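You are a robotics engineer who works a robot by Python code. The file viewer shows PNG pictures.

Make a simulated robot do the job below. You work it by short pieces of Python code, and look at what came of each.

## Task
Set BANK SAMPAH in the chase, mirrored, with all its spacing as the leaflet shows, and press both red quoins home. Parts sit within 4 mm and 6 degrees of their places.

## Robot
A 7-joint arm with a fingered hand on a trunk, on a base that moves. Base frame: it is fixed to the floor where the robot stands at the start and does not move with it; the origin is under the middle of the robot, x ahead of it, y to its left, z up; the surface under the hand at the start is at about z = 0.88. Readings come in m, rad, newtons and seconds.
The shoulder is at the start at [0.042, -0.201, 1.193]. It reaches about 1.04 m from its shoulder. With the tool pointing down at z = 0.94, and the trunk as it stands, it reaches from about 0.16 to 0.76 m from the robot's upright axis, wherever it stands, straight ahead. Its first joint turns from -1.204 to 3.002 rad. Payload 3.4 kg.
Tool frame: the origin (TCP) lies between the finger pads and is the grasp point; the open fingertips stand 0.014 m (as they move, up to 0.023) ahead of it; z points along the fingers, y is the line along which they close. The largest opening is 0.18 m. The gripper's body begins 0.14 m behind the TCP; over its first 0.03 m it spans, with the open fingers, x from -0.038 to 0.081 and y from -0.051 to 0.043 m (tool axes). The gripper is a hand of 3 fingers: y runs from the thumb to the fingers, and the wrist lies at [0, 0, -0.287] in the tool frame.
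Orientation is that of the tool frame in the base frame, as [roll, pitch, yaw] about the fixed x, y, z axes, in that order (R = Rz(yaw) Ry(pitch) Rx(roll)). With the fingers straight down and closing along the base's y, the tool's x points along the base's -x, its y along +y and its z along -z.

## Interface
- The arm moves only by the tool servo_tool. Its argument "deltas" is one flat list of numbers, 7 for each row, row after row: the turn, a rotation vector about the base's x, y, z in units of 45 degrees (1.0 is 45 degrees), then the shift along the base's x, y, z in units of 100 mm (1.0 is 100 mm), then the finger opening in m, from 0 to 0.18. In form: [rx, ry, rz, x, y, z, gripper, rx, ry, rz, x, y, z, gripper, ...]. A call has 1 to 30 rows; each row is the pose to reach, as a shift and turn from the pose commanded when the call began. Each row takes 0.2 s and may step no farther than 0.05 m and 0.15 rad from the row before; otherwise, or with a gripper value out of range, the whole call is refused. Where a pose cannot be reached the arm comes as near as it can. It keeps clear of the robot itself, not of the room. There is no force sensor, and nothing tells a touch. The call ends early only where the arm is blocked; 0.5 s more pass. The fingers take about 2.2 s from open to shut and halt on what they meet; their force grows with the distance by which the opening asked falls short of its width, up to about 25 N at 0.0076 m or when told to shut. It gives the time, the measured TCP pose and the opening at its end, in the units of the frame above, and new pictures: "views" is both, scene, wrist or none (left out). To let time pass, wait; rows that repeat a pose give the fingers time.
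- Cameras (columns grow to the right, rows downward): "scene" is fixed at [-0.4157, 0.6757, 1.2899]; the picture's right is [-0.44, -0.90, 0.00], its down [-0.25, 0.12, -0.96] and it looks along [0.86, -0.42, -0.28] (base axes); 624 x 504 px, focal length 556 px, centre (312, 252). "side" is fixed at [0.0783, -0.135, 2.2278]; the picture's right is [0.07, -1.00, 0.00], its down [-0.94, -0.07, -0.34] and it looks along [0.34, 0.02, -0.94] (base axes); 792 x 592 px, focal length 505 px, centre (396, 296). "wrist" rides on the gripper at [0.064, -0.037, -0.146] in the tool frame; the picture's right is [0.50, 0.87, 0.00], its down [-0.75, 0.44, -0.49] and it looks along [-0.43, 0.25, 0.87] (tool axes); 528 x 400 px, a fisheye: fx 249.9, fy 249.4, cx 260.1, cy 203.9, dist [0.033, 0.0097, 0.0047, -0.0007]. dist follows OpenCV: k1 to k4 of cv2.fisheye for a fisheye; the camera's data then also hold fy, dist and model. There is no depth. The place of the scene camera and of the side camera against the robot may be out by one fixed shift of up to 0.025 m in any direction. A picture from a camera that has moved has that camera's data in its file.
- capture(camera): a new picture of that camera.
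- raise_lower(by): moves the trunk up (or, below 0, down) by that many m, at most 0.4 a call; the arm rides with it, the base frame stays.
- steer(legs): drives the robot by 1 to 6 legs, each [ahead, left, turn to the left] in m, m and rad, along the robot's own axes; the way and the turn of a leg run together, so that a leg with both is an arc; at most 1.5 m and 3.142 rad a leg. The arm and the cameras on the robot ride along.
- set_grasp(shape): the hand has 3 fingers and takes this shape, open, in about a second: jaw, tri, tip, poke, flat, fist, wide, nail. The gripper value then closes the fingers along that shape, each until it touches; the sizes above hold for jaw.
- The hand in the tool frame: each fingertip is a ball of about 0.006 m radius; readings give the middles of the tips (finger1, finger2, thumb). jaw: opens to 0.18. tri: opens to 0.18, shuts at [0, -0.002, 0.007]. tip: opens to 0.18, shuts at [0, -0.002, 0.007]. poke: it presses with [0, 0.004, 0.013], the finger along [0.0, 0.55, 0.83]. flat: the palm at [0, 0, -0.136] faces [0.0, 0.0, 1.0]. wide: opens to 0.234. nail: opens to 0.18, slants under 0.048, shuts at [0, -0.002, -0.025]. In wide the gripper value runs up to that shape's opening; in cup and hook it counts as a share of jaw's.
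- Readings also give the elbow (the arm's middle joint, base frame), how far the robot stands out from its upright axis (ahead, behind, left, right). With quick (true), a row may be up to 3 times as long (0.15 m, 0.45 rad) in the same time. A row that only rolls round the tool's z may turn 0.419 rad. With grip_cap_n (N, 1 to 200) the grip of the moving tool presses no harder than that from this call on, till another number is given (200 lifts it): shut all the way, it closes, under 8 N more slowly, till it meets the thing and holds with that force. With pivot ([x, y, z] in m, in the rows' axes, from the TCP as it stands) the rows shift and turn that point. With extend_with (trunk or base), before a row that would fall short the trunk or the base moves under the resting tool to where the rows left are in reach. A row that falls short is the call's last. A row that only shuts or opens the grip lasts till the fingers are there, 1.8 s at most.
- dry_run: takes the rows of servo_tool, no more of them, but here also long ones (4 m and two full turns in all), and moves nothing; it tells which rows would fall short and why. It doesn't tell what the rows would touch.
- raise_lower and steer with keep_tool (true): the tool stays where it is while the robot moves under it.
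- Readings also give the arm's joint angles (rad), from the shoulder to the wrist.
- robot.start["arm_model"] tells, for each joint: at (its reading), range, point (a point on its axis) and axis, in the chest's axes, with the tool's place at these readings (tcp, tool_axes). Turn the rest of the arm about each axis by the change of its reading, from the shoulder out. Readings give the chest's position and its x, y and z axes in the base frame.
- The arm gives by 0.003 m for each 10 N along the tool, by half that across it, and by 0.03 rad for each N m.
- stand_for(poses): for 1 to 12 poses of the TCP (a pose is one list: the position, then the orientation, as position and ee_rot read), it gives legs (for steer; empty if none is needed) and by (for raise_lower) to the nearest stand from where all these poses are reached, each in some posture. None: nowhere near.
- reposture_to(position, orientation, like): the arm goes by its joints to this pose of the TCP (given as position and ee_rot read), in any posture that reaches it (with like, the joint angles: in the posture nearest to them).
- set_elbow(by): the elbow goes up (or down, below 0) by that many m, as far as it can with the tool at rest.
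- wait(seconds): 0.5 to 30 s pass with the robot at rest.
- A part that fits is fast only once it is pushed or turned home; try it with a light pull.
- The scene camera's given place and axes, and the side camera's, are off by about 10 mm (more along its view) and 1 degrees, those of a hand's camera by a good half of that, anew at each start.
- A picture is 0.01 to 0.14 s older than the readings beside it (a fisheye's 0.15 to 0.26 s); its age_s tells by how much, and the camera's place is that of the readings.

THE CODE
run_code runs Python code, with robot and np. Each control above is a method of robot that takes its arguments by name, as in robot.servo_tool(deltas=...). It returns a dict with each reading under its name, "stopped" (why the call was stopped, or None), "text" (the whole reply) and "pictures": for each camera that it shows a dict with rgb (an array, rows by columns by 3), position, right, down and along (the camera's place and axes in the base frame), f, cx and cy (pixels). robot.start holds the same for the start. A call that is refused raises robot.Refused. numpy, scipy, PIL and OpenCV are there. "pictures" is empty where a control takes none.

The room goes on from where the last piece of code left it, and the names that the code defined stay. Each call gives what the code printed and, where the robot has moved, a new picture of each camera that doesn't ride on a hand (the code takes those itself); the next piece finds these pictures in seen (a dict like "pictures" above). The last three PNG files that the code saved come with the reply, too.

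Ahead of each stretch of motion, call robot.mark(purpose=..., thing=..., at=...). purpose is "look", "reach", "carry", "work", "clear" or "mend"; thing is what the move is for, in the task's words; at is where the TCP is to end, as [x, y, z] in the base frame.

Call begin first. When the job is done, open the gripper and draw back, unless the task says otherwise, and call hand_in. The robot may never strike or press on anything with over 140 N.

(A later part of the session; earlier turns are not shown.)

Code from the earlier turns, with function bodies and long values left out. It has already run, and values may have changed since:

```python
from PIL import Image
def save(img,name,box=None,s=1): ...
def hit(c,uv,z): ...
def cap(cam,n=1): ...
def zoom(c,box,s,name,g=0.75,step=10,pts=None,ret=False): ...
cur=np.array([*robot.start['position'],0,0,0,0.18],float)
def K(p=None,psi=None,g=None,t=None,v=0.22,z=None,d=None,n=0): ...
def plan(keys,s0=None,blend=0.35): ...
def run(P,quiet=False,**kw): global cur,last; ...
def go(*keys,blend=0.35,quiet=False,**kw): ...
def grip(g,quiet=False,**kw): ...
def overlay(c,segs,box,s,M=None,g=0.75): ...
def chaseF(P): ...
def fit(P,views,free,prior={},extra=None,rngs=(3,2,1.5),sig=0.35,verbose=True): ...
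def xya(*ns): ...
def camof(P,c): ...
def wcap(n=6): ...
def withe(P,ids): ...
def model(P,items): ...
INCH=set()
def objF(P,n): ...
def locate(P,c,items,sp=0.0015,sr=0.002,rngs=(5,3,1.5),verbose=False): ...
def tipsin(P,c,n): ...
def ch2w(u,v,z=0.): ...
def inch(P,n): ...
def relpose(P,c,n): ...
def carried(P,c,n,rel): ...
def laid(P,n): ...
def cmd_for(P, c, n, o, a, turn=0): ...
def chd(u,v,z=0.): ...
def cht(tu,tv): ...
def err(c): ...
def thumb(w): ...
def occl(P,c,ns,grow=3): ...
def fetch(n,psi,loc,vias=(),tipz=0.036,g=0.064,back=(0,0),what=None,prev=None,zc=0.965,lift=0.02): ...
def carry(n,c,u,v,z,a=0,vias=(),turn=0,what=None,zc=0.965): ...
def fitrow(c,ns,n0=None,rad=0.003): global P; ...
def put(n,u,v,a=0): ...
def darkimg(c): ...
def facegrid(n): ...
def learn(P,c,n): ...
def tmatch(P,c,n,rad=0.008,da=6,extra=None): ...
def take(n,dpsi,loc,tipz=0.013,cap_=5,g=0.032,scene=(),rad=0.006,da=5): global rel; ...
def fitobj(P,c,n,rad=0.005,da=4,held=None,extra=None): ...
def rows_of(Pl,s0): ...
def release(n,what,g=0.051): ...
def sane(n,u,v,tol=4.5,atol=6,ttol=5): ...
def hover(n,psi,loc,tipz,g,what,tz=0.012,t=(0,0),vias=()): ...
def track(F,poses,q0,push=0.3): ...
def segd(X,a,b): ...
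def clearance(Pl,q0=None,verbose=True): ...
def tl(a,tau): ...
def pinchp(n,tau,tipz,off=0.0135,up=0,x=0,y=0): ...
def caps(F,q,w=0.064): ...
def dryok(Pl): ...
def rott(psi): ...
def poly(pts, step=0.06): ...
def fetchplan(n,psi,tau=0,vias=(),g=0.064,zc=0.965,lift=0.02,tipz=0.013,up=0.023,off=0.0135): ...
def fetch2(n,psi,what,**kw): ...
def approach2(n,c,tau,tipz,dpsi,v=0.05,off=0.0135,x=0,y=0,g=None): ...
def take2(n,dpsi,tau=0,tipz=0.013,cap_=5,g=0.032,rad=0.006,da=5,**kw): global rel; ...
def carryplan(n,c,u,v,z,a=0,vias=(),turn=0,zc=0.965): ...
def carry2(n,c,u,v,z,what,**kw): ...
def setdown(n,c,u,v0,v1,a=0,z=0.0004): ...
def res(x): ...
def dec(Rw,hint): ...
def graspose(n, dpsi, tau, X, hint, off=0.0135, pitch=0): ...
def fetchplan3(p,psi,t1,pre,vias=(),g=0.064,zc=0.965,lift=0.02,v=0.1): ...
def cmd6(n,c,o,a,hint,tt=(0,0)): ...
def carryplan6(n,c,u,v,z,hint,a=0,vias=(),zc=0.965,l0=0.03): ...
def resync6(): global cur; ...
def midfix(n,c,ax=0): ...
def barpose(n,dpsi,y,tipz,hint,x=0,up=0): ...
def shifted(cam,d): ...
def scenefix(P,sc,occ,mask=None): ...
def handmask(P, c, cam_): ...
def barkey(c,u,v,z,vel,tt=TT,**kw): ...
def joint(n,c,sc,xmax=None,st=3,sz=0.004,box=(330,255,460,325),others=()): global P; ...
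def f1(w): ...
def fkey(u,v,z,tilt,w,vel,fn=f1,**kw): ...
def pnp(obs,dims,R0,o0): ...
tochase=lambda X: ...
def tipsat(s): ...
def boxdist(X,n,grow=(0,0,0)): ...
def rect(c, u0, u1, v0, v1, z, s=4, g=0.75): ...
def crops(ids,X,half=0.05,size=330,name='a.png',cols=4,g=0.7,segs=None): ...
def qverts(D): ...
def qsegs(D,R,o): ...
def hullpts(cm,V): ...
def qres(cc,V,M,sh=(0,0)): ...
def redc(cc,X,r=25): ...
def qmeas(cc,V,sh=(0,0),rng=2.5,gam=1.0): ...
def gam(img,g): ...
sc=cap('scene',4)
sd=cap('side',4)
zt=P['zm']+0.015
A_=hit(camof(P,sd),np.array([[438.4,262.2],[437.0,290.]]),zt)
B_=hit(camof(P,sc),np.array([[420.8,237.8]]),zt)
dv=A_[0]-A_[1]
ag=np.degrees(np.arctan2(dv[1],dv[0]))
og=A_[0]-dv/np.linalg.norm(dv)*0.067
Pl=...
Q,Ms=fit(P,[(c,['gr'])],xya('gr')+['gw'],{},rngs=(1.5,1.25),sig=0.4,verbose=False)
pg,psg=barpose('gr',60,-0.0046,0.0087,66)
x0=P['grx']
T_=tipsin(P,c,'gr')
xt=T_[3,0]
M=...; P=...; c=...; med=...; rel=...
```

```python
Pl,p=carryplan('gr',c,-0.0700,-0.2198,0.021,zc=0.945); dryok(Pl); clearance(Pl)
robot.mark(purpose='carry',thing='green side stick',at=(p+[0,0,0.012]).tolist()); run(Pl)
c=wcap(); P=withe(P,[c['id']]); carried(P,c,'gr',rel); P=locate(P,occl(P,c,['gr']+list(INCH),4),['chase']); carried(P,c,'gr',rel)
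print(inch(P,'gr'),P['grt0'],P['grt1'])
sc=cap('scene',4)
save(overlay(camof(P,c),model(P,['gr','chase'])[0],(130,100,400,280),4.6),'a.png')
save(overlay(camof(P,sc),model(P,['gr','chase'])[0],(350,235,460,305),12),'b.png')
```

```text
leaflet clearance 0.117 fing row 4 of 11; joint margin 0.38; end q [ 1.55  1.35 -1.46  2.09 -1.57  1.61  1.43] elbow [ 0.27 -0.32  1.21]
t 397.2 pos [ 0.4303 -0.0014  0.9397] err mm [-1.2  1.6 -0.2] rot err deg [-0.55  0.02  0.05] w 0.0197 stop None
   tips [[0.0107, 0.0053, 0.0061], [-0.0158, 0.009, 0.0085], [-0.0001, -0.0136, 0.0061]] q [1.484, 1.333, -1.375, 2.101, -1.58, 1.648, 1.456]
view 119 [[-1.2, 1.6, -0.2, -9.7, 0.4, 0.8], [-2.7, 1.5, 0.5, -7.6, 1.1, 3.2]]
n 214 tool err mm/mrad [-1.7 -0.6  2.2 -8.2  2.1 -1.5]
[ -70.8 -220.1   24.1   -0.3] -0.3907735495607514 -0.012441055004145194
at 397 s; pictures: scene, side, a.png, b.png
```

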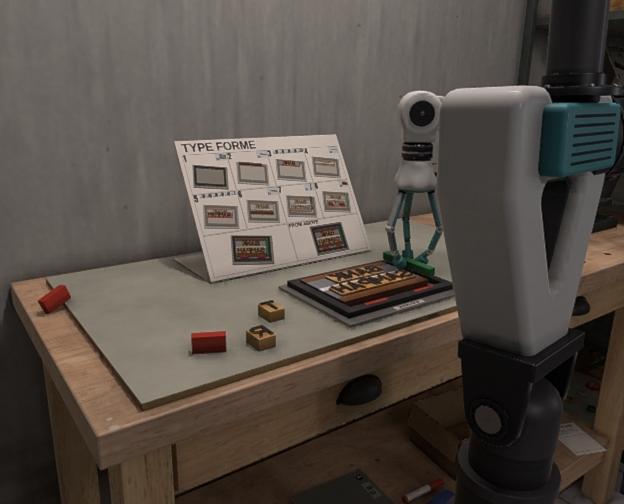

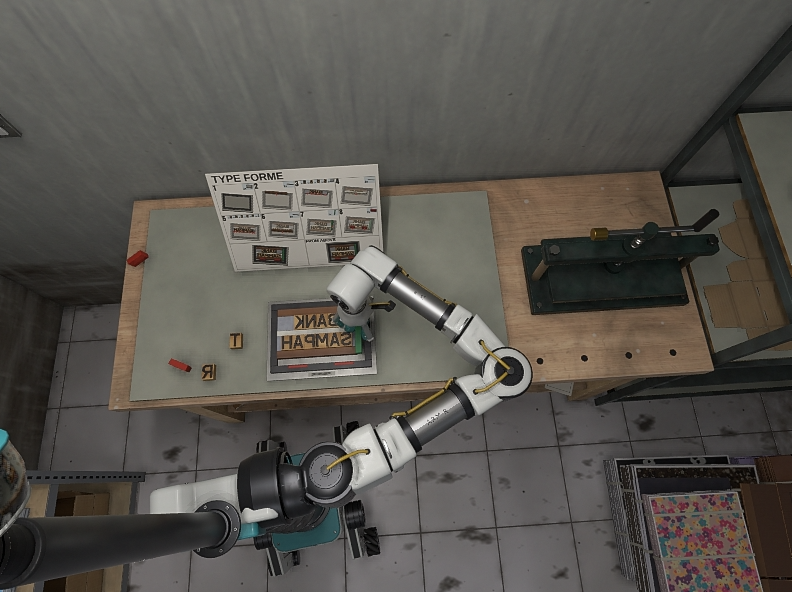

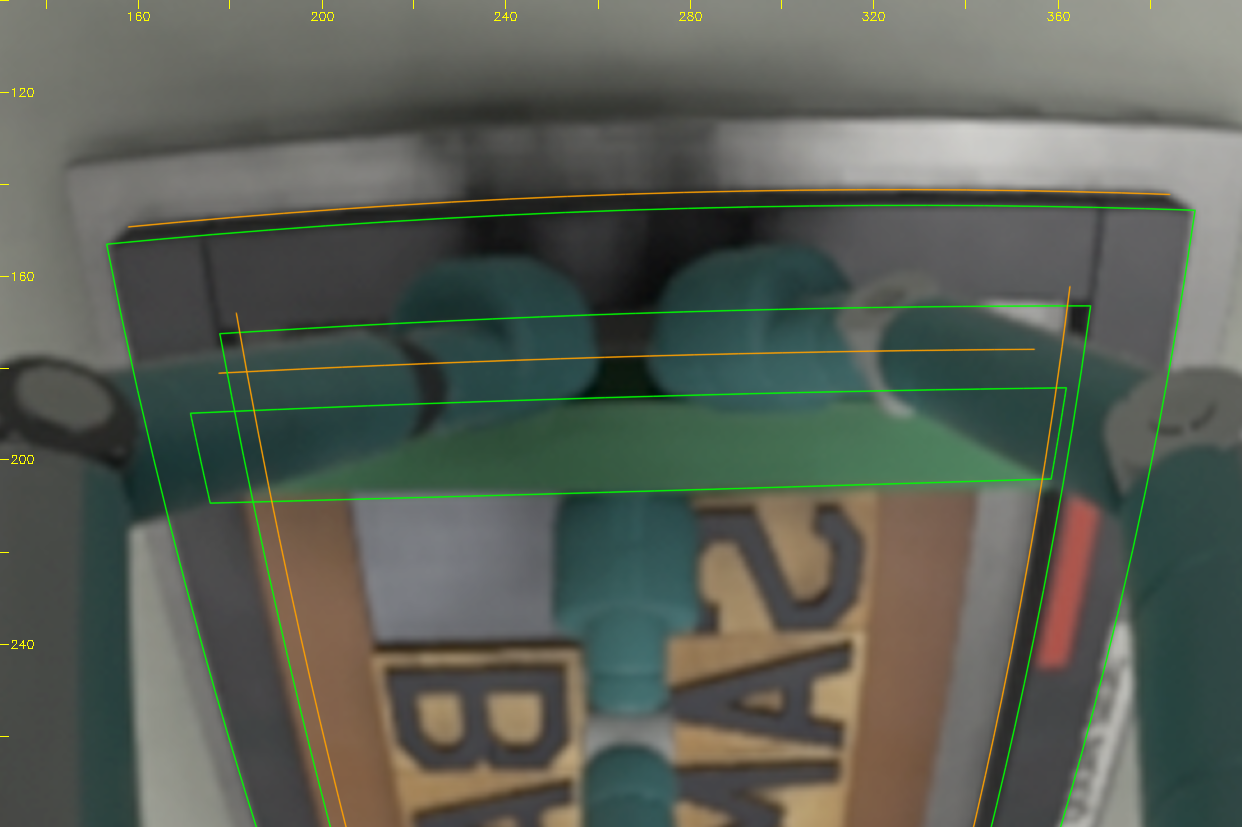

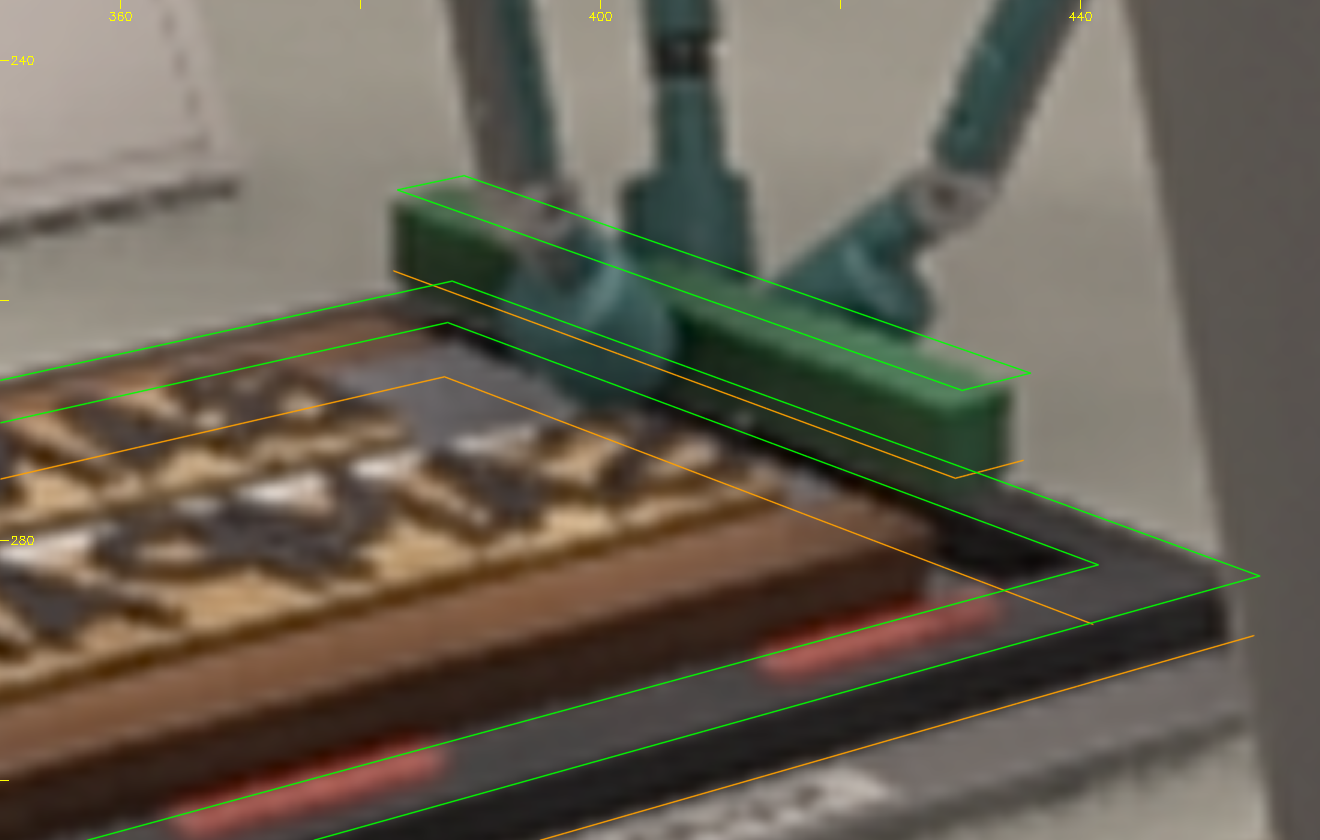

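```python
P['grz']-=0.0022; P['gra_']-=1.7; P['gry']+=0.0014
joint('gr',c,sc,xmax=446,st=5,sz=0.003,box=(365,240,455,295))
print(P['grt0'],P['grt1'],tipsin(P,c,'gr').tolist(),tipsin(P,c,'chase').tolist())
save(overlay(camof(P,c),model(P,['gr','chase'])[0],(130,100,400,280),4.6),'a.png')
```

```text
n [301, 335] med px [0.17, 0.17]
grx 0.4306(0.0012), gry 0.0037(0.0005), gra_ 5.9577(0.1695), grz 0.9244(0.0003), grt0 -1.1002(2.0844), grt1 -0.2083(0.3603)
in chase [ -68.7 -218.7   21.5   -1.8] bottom corners [[-136.0, -224.6, 21.5], [-135.5, -208.7, 21.2], [-2.0, -228.8, 21.8], [-1.5, -212.9, 21.4]]
-1.1001553092255953 -0.20830190902843573 [[-11.6, -13.9, 11.4], [-1.4, 10.8, 9.3], [10.2, -14.1, 11.3], [-1.6, -7.4, 17.6]] [[-80.7, -232.1, 936.1], [-69.8, -207.7, 933.4], [-59.0, -233.0, 936.0], [-70.5, -225.8, 942.1]]
at 397 s; pictures: b.png, a.png
```

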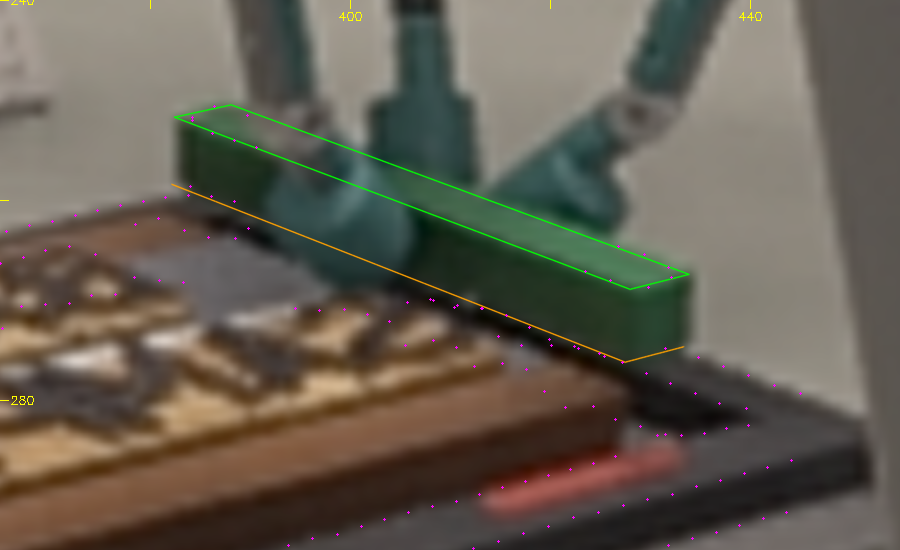

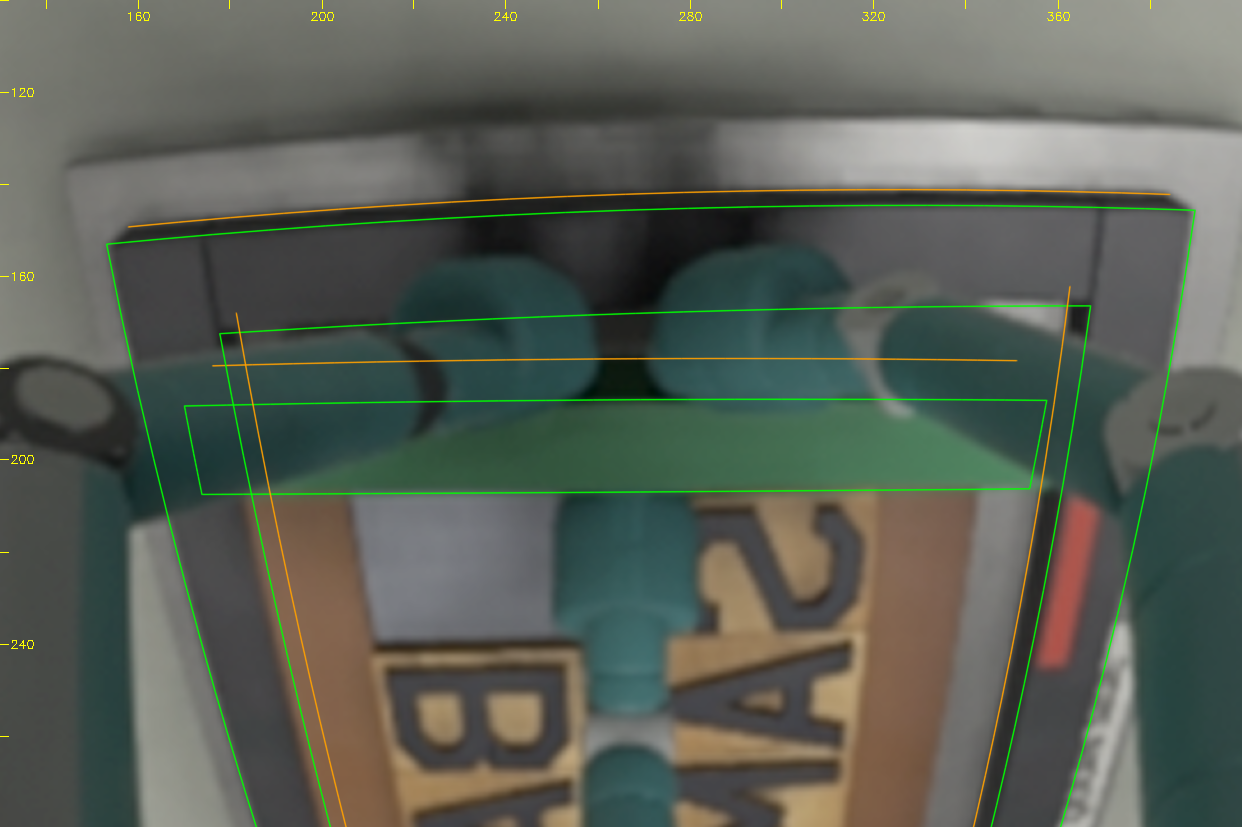

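```python
rel=relpose(P,c,'gr')
p,ps_=cmd_for(P,c,'gr',ch2w(-0.0682,-0.2204,0.0122),P['ca'])
go(K(p+[0,0,0.005],ps_,v=0.03),K(p,v=0.03),blend=0.15)
c=wcap(); sc=cap('scene',2); P=withe(P,[c['id']]); carried(P,c,'gr',rel); P=locate(P,occl(P,c,['gr']+list(INCH),4),['chase']); carried(P,c,'gr',rel)
print(inch(P,'gr'),P['grt0'],P['grt1'])
joint('gr',c,sc,xmax=446,st=5,sz=0.003,box=(365,240,455,295))
print(P['grt0'],P['grt1'],tipsin(P,c,'gr').tolist(),tipsin(P,c,'chase').tolist())
save(overlay(camof(P,c),model(P,['gr','chase'])[0],(130,100,400,280),4.6),'a.png')
```

```text
t 398.1 pos [ 0.4311 -0.0036  0.9306] err mm [-1.4  1.   0. ] rot err deg [-0.07 -0.01 -0.09] w 0.0197 stop None
   tips [[0.0107, 0.0053, 0.0061], [-0.0158, 0.009, 0.0085], [-0.0001, -0.0136, 0.0061]] q [1.466, 1.347, -1.381, 2.098, -1.59, 1.623, 1.412]
view 120 [[-1.4, 1.0, 0.0, -1.2, -0.2, -1.6], [-2.2, -0.5, 1.2, -1.1, -0.4, -1.1]]
n 210 tool err mm/mrad [-1.7 -0.5  2.7 -0.4  2.7 -3.1]
[ -68.2 -220.2   12.7   -0.1] -0.641398113759658 -0.1960080767483333
n [291, 320] med px [0.17, 0.18]
grx 0.4289(0.0010), gry 0.0011(0.0005), gra_ 7.7331(0.1690), grz 0.9167(0.0003), grt0 -2.0588(2.0991), grt1 -0.3792(0.3984)
in chase [ -70.7 -221.1   13.8   -0. ] bottom corners [[-137.7, -229.0, 14.0], [-137.7, -213.1, 13.4], [-3.7, -229.1, 14.2], [-3.7, -213.1, 13.7]]
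-2.058787324001584 -0.379182162633617 [[-9.0, -13.3, 10.0], [1.2, 11.5, 8.5], [12.7, -13.6, 9.9], [1.0, -7.0, 16.3]] [[-79.8, -234.0, 927.2], [-69.6, -209.3, 924.8], [-58.0, -234.3, 927.1], [-69.8, -227.5, 933.3]]
at 398 s; pictures: scene, side, b.png, a.png
```

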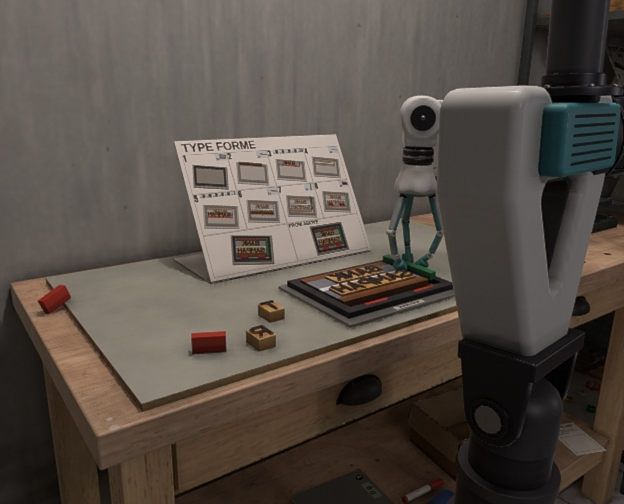

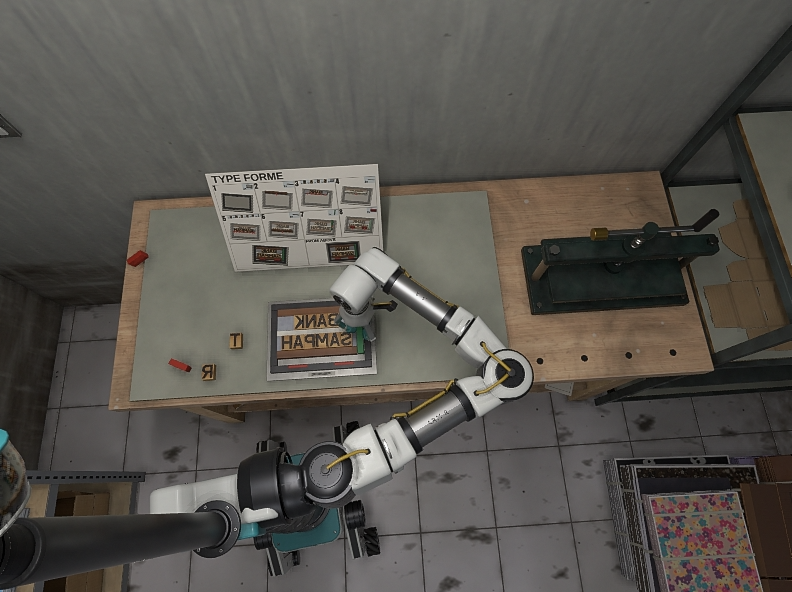

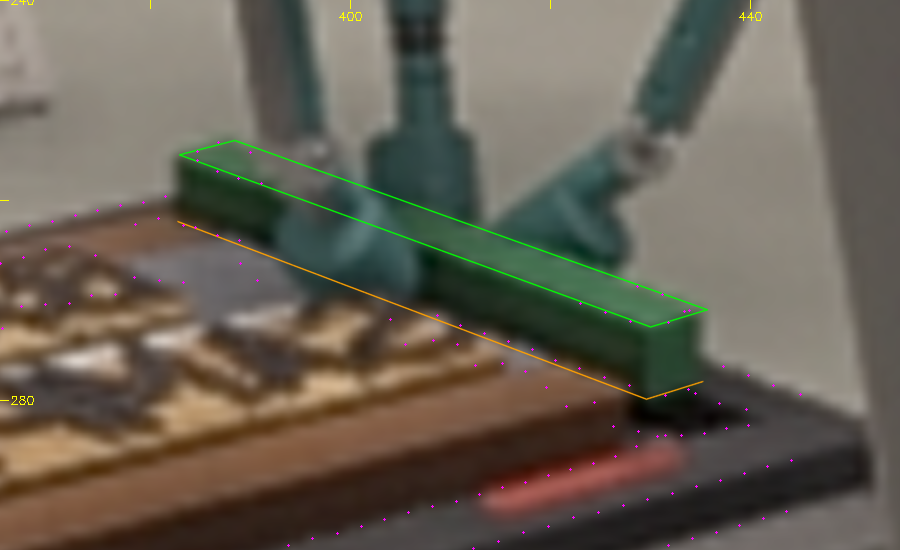

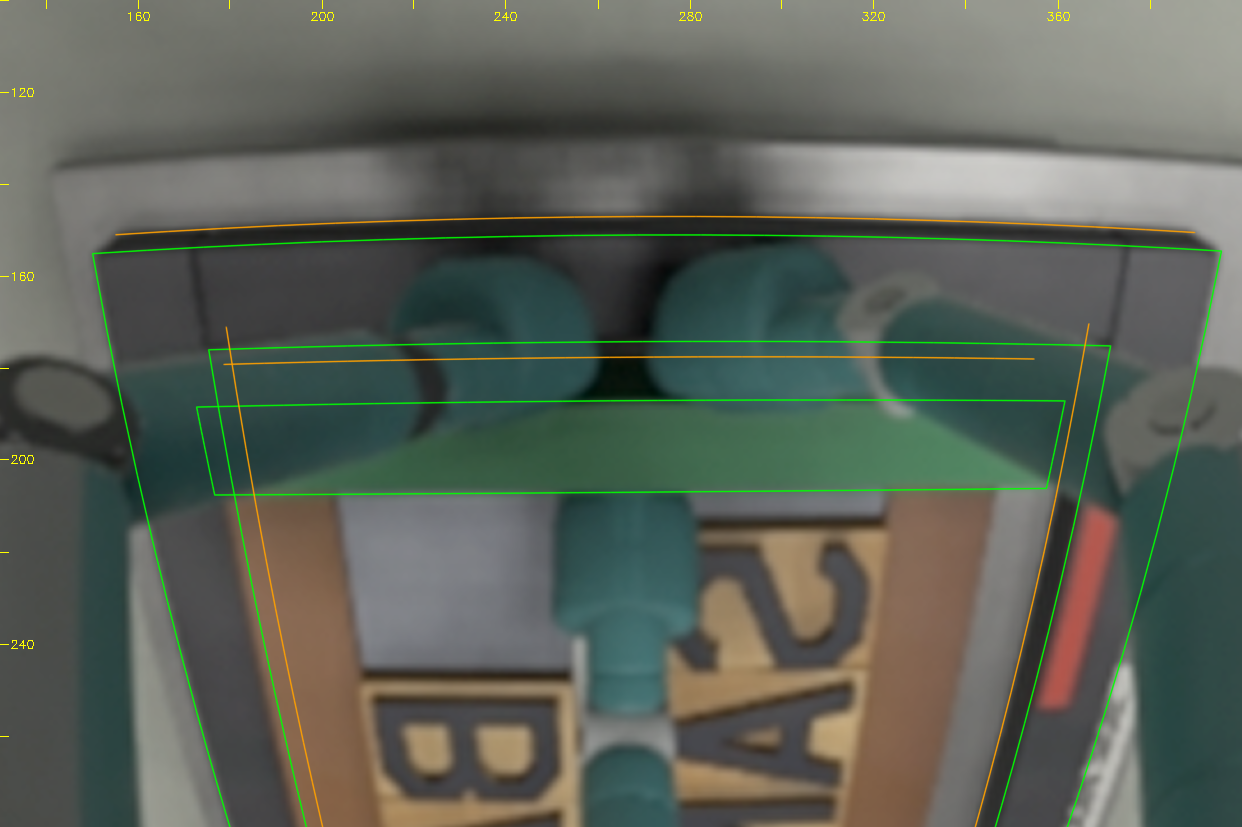

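```python
go(K(d=chd(0.0010,0.0008,-0.0017),v=0.015),K(d=chd(0.0008,0.0017,0),v=0.012),blend=0.1)
laid(P,'gr'); robot.mark(purpose='clear',thing='green side stick',at=(cur[:3]+[0,0,0.025]).tolist()); grip(0.031)
c=wcap(); sc=cap('scene',3); P=withe(P,[c['id']]); put('gr',-0.069,-0.2204,0); P=locate(P,occl(P,c,list(INCH),4),['chase'])
save(overlay(camof(P,c),model(P,['gr','chase'])[0],(130,100,400,280),4.6),'a.png')
save(overlay(camof(P,sc),model(P,['gr'])[0],(350,235,460,305),12),'b.png')
```

```text
t 398.8 pos [ 0.4329 -0.0013  0.9302] err mm [-1.   0.5  1.3] rot err deg [-0.07 -0.01 -0.09] w 0.0202 stop None
   tips [[0.0108, 0.0051, 0.006], [-0.0147, 0.0081, 0.0071], [-0.0001, -0.0136, 0.0061]] q [1.464, 1.335, -1.382, 2.093, -1.593, 1.623, 1.419]
t 400.0 pos [0.4339 0.0011 0.929 ] err mm [-0.   2.9  0.1] rot err deg [ 0.04 -0.05 -0.09] w 0.0306 stop None
   tips [[0.0148, 0.0068, 0.0053], [-0.0201, 0.0104, 0.0067], [-0.0007, -0.0188, 0.0061]] q [1.464, 1.333, -1.382, 2.093, -1.593, 1.621, 1.421]
view 121 [[-0.0, 2.9, 0.1, 0.7, -0.9, -1.6], [-1.6, 1.5, 0.5, -1.4, 1.2, -3.8]]
n 215 tool err mm/mrad [-1.1  1.1  1.7 -0.9  2.  -3.3]
at 400 s; pictures: scene, side, a.png, b.png
```

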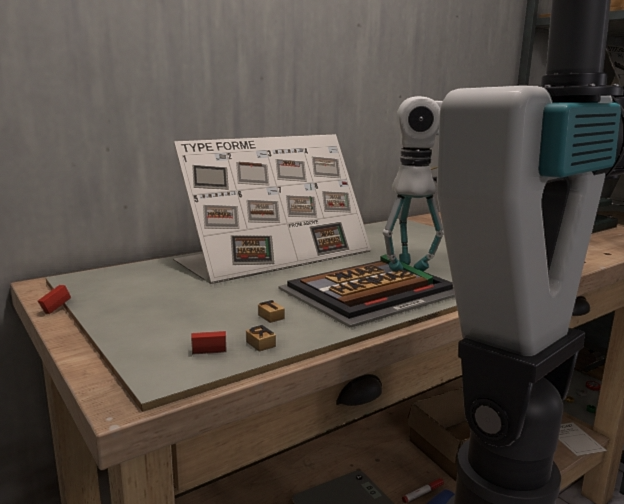

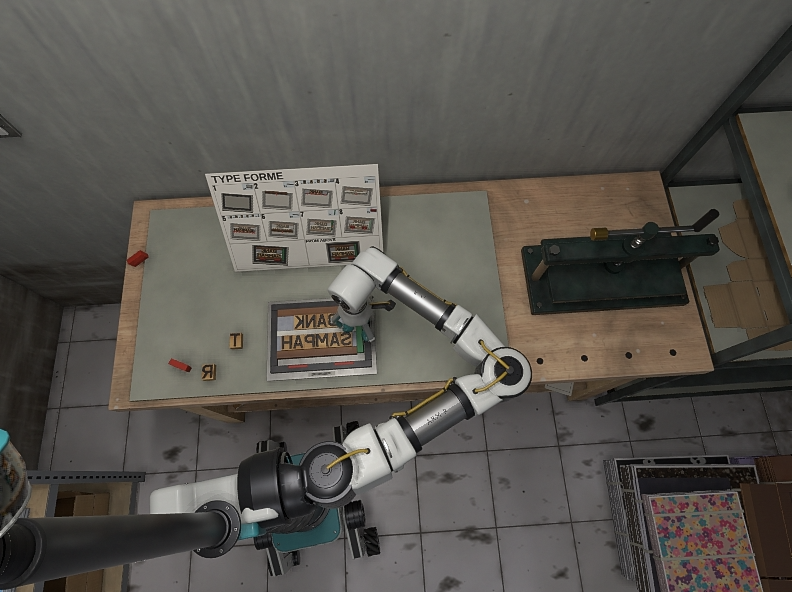

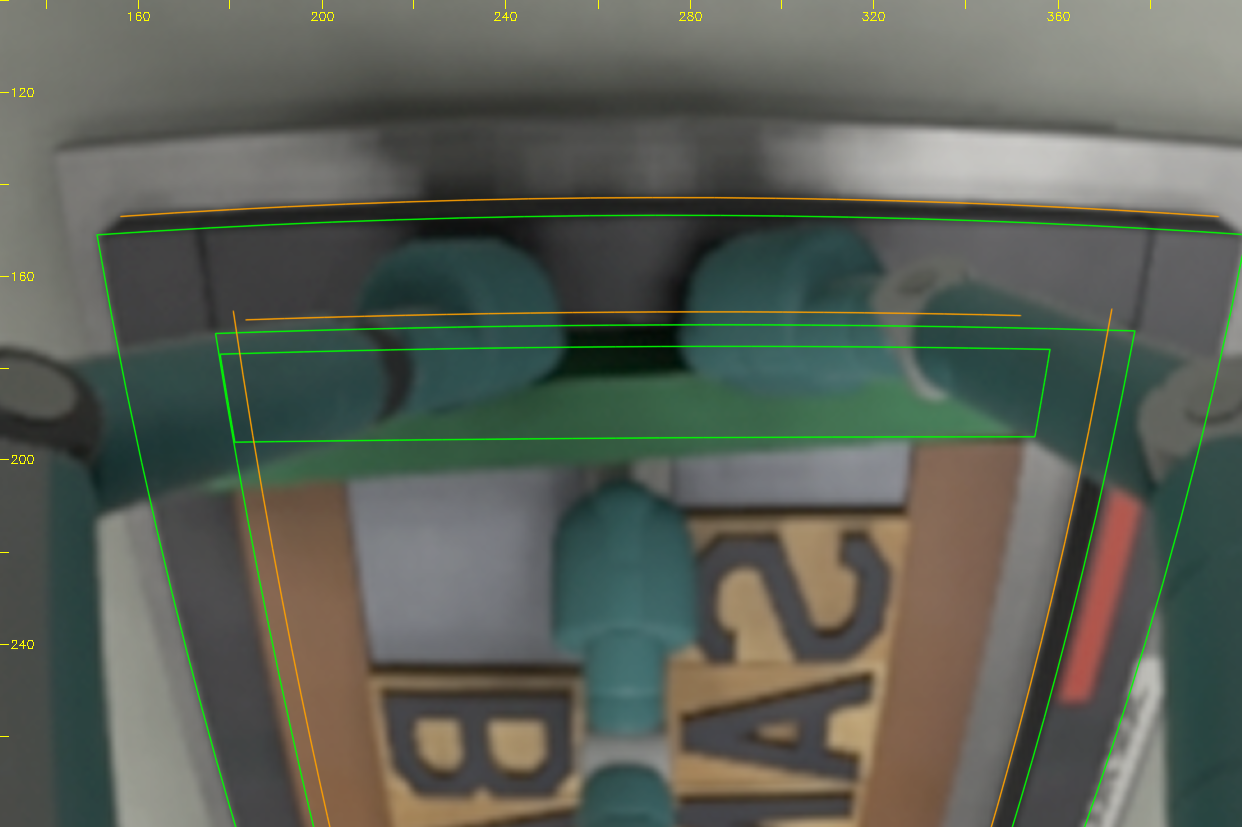

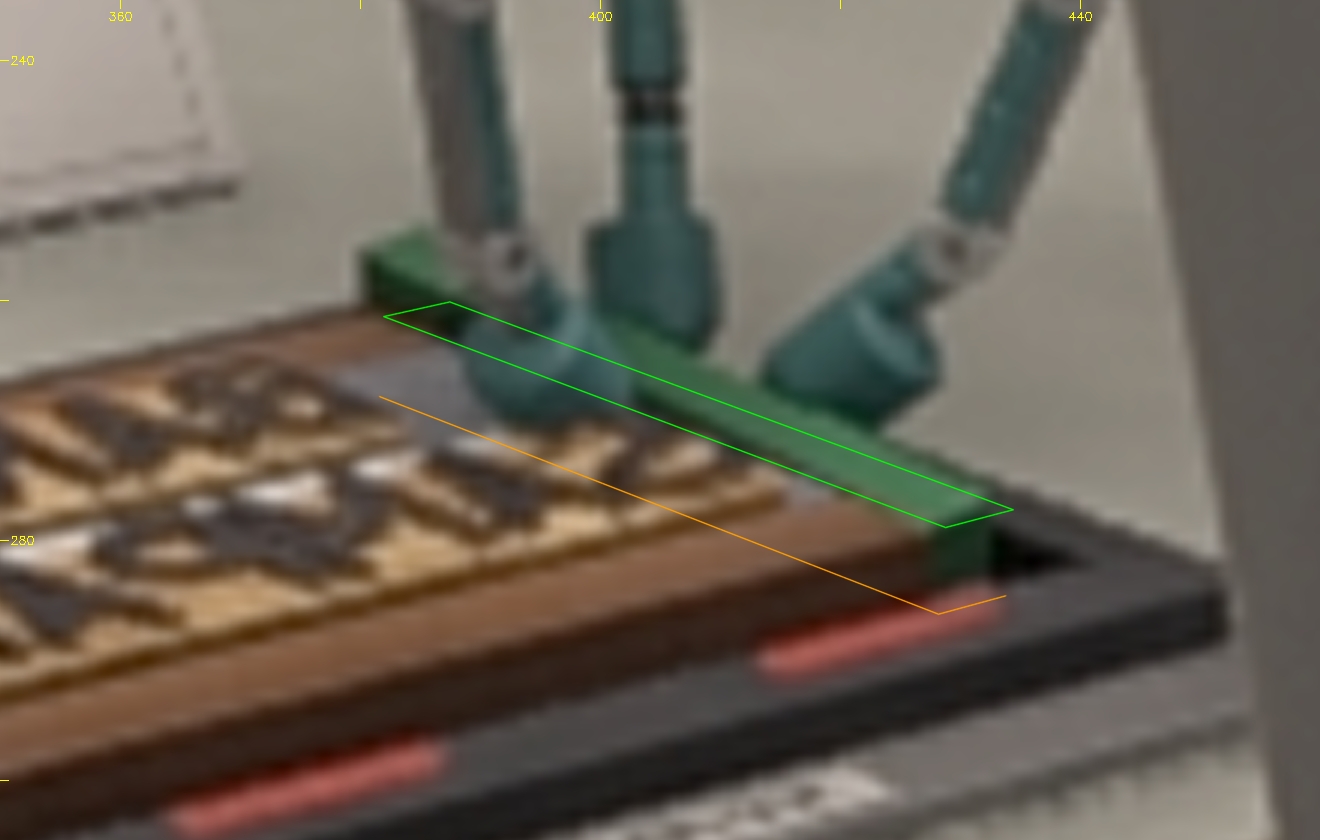

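```python
put('gr',-0.0645,-0.219,0); P['grz']=P['zf']+0.0053; P['grt0'],P['grt1']=cht(0,-4.5)
joint('gr',c,sc,xmax=446,st=1,sz=0.0004,box=(365,240,455,295))
save(overlay(camof(P,c),model(P,['gr','chase'])[0],(150,150,260,230),11),'a.png')
print(tipsin(P,c,'chase').tolist())
```

```text
n [318, 308] med px [0.16, 0.17]
grx 0.4358(0.0009), gry 0.0039(0.0003), gra_ 8.8193(0.1905), grz 0.9086(0.0002), grt0 -0.1419(0.8738), grt1 -5.3112(0.3114)
in chase [ -63.5 -219.3    5.7    1.1] bottom corners [[-130.1, -228.6, -0.2], [-130.4, -212.6, -0.5], [3.3, -226.0, 12.0], [3.0, -210.0, 11.7]]
[[-80.5, -232.8, 925.3], [-65.9, -200.9, 923.9], [-50.6, -232.4, 924.5], [-67.1, -223.5, 930.6]]
at 400 s; pictures: b.png, a.png
```

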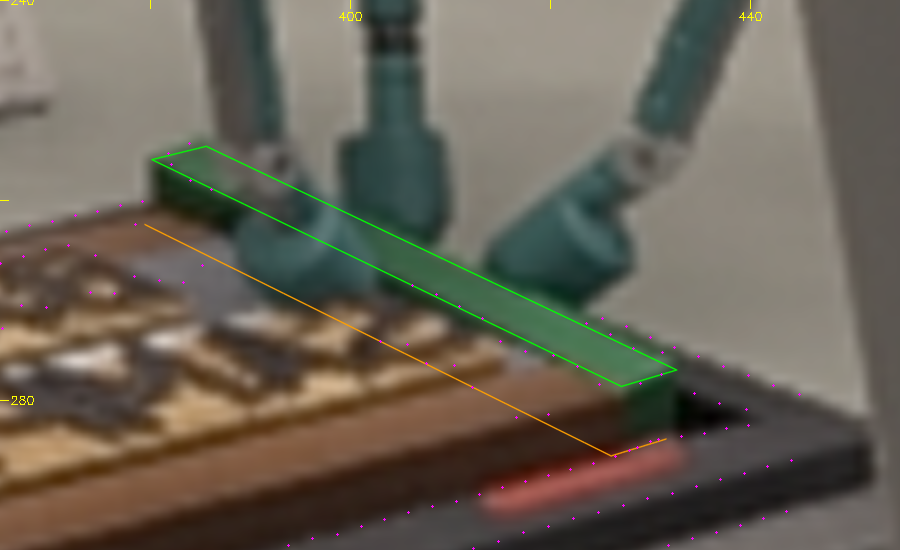

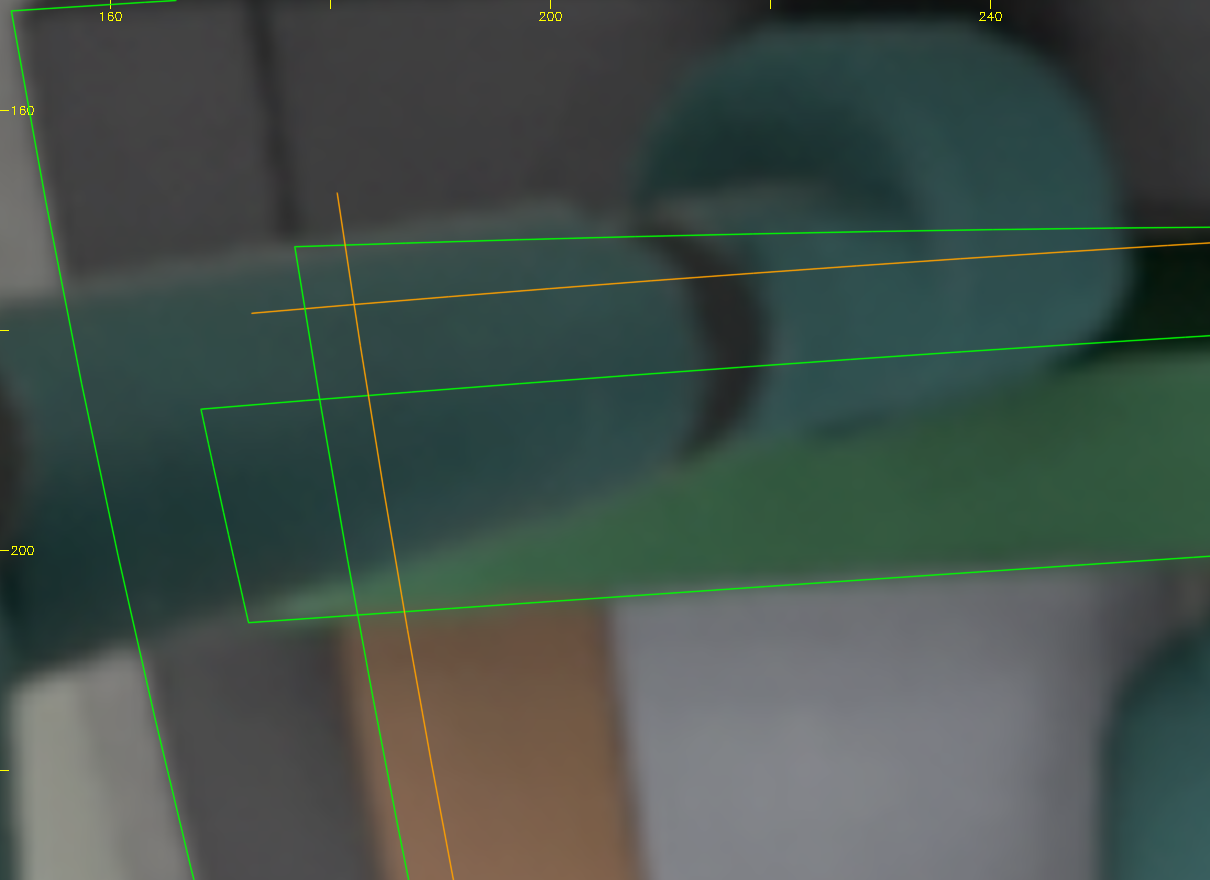

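```python
def f2(w): r=w/2+0.006; return [-r*0.866,r*0.5,0.0074]
psi=cur[3]; e=np.array([-0.0005,0.0,0.0018])
ks=[K(d=chd(0,-0.001,0.012),g=0.040,v=0.06),fkey(0,-209,36,0,0.046,0.14,fn=f2),fkey(15.5,-218.5,33,0,0.046,0.08,fn=f2),fkey(15,-218.5,20.5,0,0.046,0.06,fn=f2)]
Pl1=plan(ks,blend=0.2)
e=np.array([-0.0012,0.0,0.0018])
Pl2=plan([fkey(3.3,-218.5,20,0,0.046,0.018,fn=f2),fkey(9,-218.5,20.5,0,0.046,0.02,fn=f2)],s0=Pl1[-1],blend=0.15)
Rc,oc=chaseF(P)
for s in np.vstack([Pl1,Pl2]): print(np.round(((tipsat(s)-oc)@Rc-[0,0,P['zf']])*1e3,0).tolist(),np.round(boxdist(tipsat(s),'gr')*1e3))
dryok(np.vstack([Pl1,Pl2])); clearance(np.vstack([Pl1,Pl2]))
robot.mark(purpose='mend',thing='green side stick',at=Pl2[-1][:3].tolist())
run(np.vstack([Pl1,Pl2]))
laid(P,'gr'); put('gr',-0.068,-0.2195,0)
c=wcap(); sc=cap('scene',3); P=withe(P,[c['id']]); P=locate(P,occl(P,c,list(INCH),4),['chase']); print(tipsin(P,c,'chase').tolist())
Image.fromarray(np.vstack([rect(c,25,-178,22,-252,15,5)])).save('a.png')
save(overlay(camof(P,sc),model(P,['gr'])[0],(350,235,460,305),12),'b.png')
```

```text
[[-87.0, -237.0, 24.0], [-66.0, -202.0, 24.0], [-46.0, -237.0, 24.0]] [11. 10. 10.]
[[-78.0, -241.0, 31.0], [-55.0, -201.0, 31.0], [-32.0, -241.0, 31.0]] [18. 14. 16.]
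[[-54.0, -246.0, 33.0], [-29.0, -205.0, 33.0], [-6.0, -246.0, 33.0]] [22. 10. 21.]
[[-30.0, -252.0, 34.0], [-4.0, -209.0, 34.0], [20.0, -252.0, 34.0]] [27.  8. 33.]
[[-14.0, -259.0, 32.0], [11.0, -216.0, 32.0], [36.0, -259.0, 32.0]] [34. 11. 48.]
[[-10.0, -262.0, 24.0], [16.0, -219.0, 24.0], [41.0, -262.0, 24.0]] [36. 14. 53.]
[[-10.0, -262.0, 19.0], [15.0, -219.0, 19.0], [40.0, -262.0, 19.0]] [36. 13. 52.]
[[-12.0, -262.0, 19.0], [14.0, -219.0, 19.0], [39.0, -262.0, 19.0]] [36. 11. 51.]
[[-15.0, -262.0, 18.0], [11.0, -219.0, 18.0], [35.0, -262.0, 18.0]] [36.  8. 49.]
[[-18.0, -262.0, 18.0], [7.0, -219.0, 18.0], [32.0, -262.0, 18.0]] [36.  5. 47.]
[[-20.0, -262.0, 18.0], [5.0, -219.0, 18.0], [30.0, -262.0, 18.0]] [36.  3. 45.]
[[-17.0, -262.0, 19.0], [8.0, -219.0, 19.0], [33.0, -262.0, 19.0]] [36.  6. 47.]
[[-15.0, -262.0, 19.0], [10.0, -219.0, 19.0], [35.0, -262.0, 19.0]] [36.  8. 49.]
leaflet clearance 0.071 fing row 6 of 13; joint margin 0.35; end q [ 1.47  1.26 -1.38  1.83 -1.61  1.62  1.23] elbow [ 0.3 -0.3  1.2]
t 403.1 pos [ 0.5125 -0.0134  0.9296] err mm [-0.1  0.9  0.6] rot err deg [-0.07 -0.01 -0.09] w 0.0441 stop None
   tips [[0.0254, 0.0139, 0.0073], [-0.0243, 0.0153, 0.0077], [0.0006, -0.0293, 0.0068]] q [1.452, 1.251, -1.356, 1.838, -1.614, 1.639, 1.244]
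view 122 [[-0.1, 0.9, 0.6, -1.2, -0.2, -1.6], [-1.4, 1.3, 1.4, -0.2, 0.6, -3.1]]
n 53 tool err mm/mrad [-1.5 -0.9  0.7 -1.2  0.5 -4.9]
[[-16.4, -263.2, 922.4], [7.7, -219.7, 921.9], [33.4, -263.8, 922.8], [8.5, -248.3, 929.6]]
at 403 s; pictures: scene, side, a.png, b.png
```

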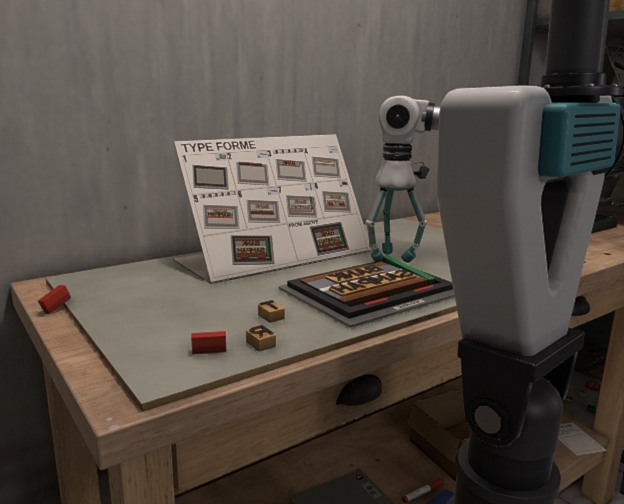

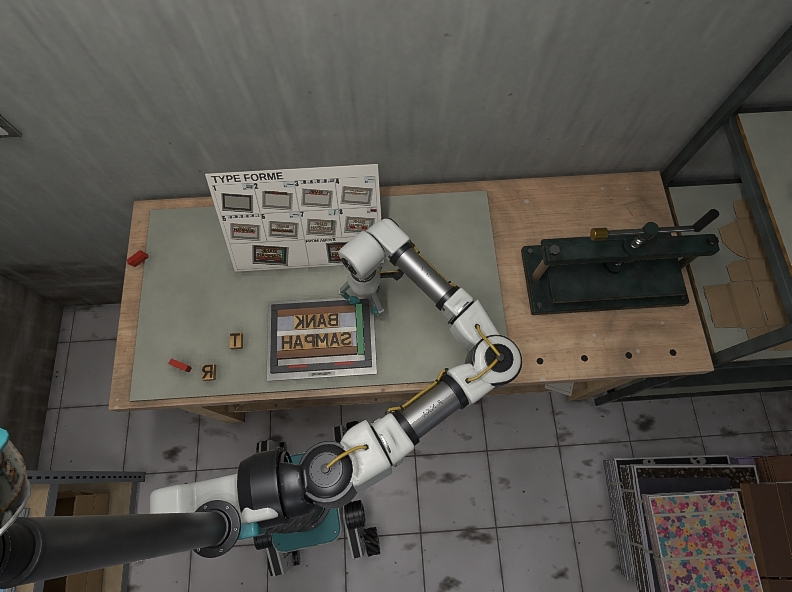

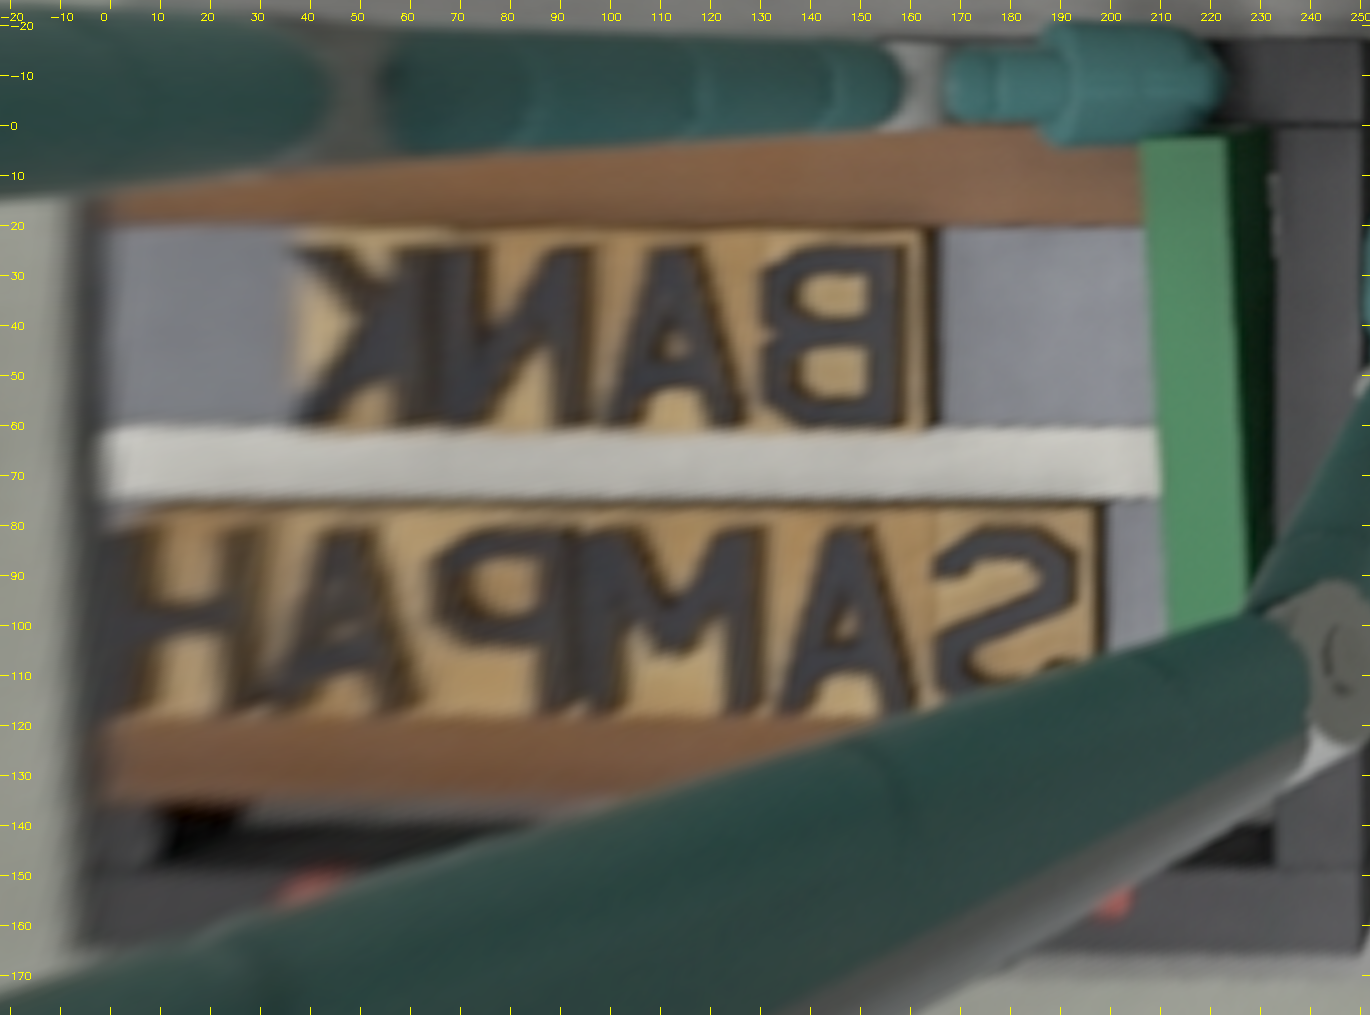

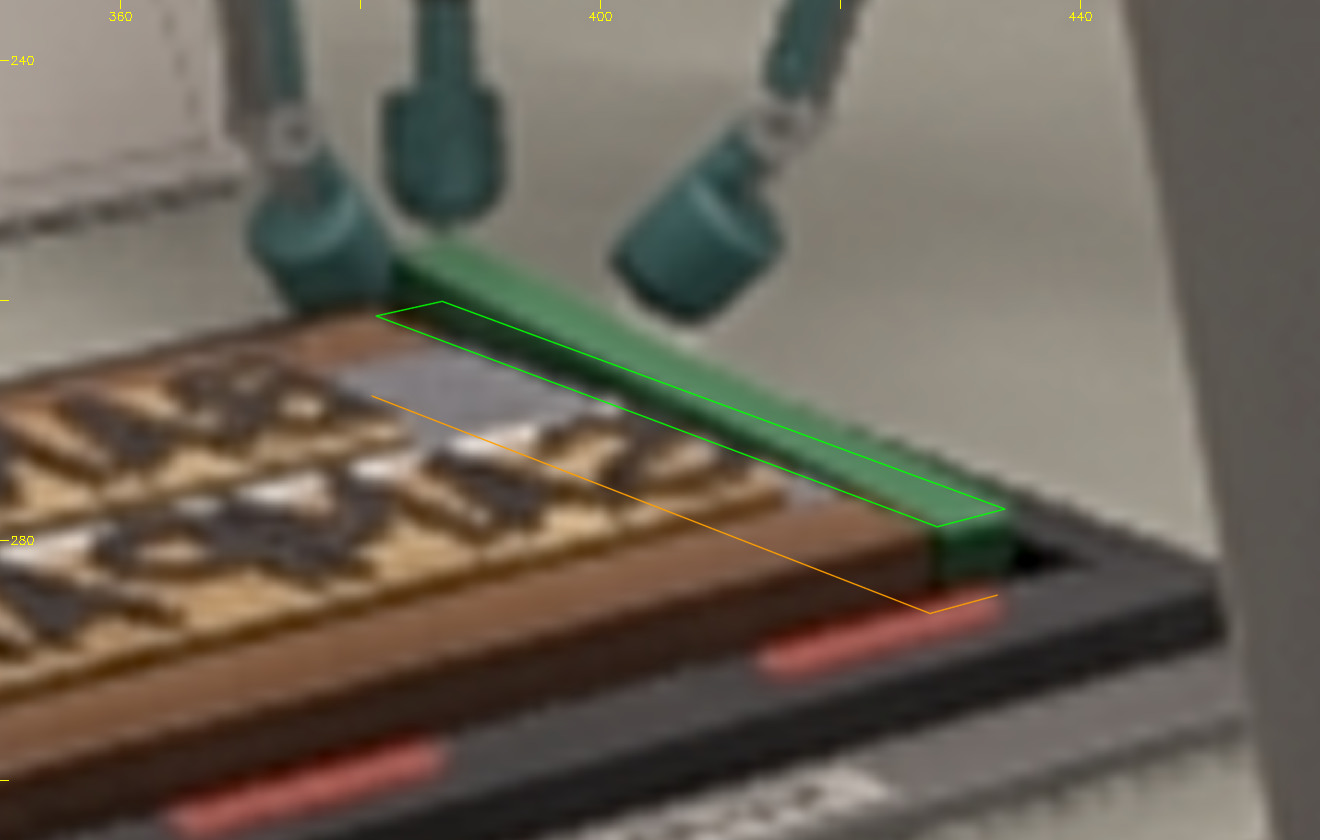

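```python
put('gr',-0.0675,-0.2212,-0.4); P['grz']=P['zf']+0.0052; P['grt0'],P['grt1']=cht(0,-4.4)
joint('gr',c,sc,xmax=446,st=1.5,sz=0.0004,box=(365,240,455,295)); print(P['grt0'],P['grt1'])
save(overlay(camof(P,c),model(P,['gr','chase'])[0],(250,160,370,240),11,g=0.5),'a.png')
zoom(c,(250,160,370,240),11,'c.png',g=0.45)
```

```text
n [203, 329] med px [0.17, 0.17]
grx 0.4340(0.0004), gry 0.0014(0.0002), gra_ 7.8307(0.1731), grz 0.9083(0.0001), grt0 0.5026(0.4754), grt1 -4.5701(0.2298)
in chase [ -65.7 -221.4    5.4    0.1] bottom corners [[-132.5, -229.5, 0.1], [-132.5, -213.5, 0.0], [1.1, -229.3, 10.8], [1.1, -213.3, 10.8]]
0.5025608463996448 -4.570108148656198
at 403 s; pictures: b.png, a.png, c.png
```

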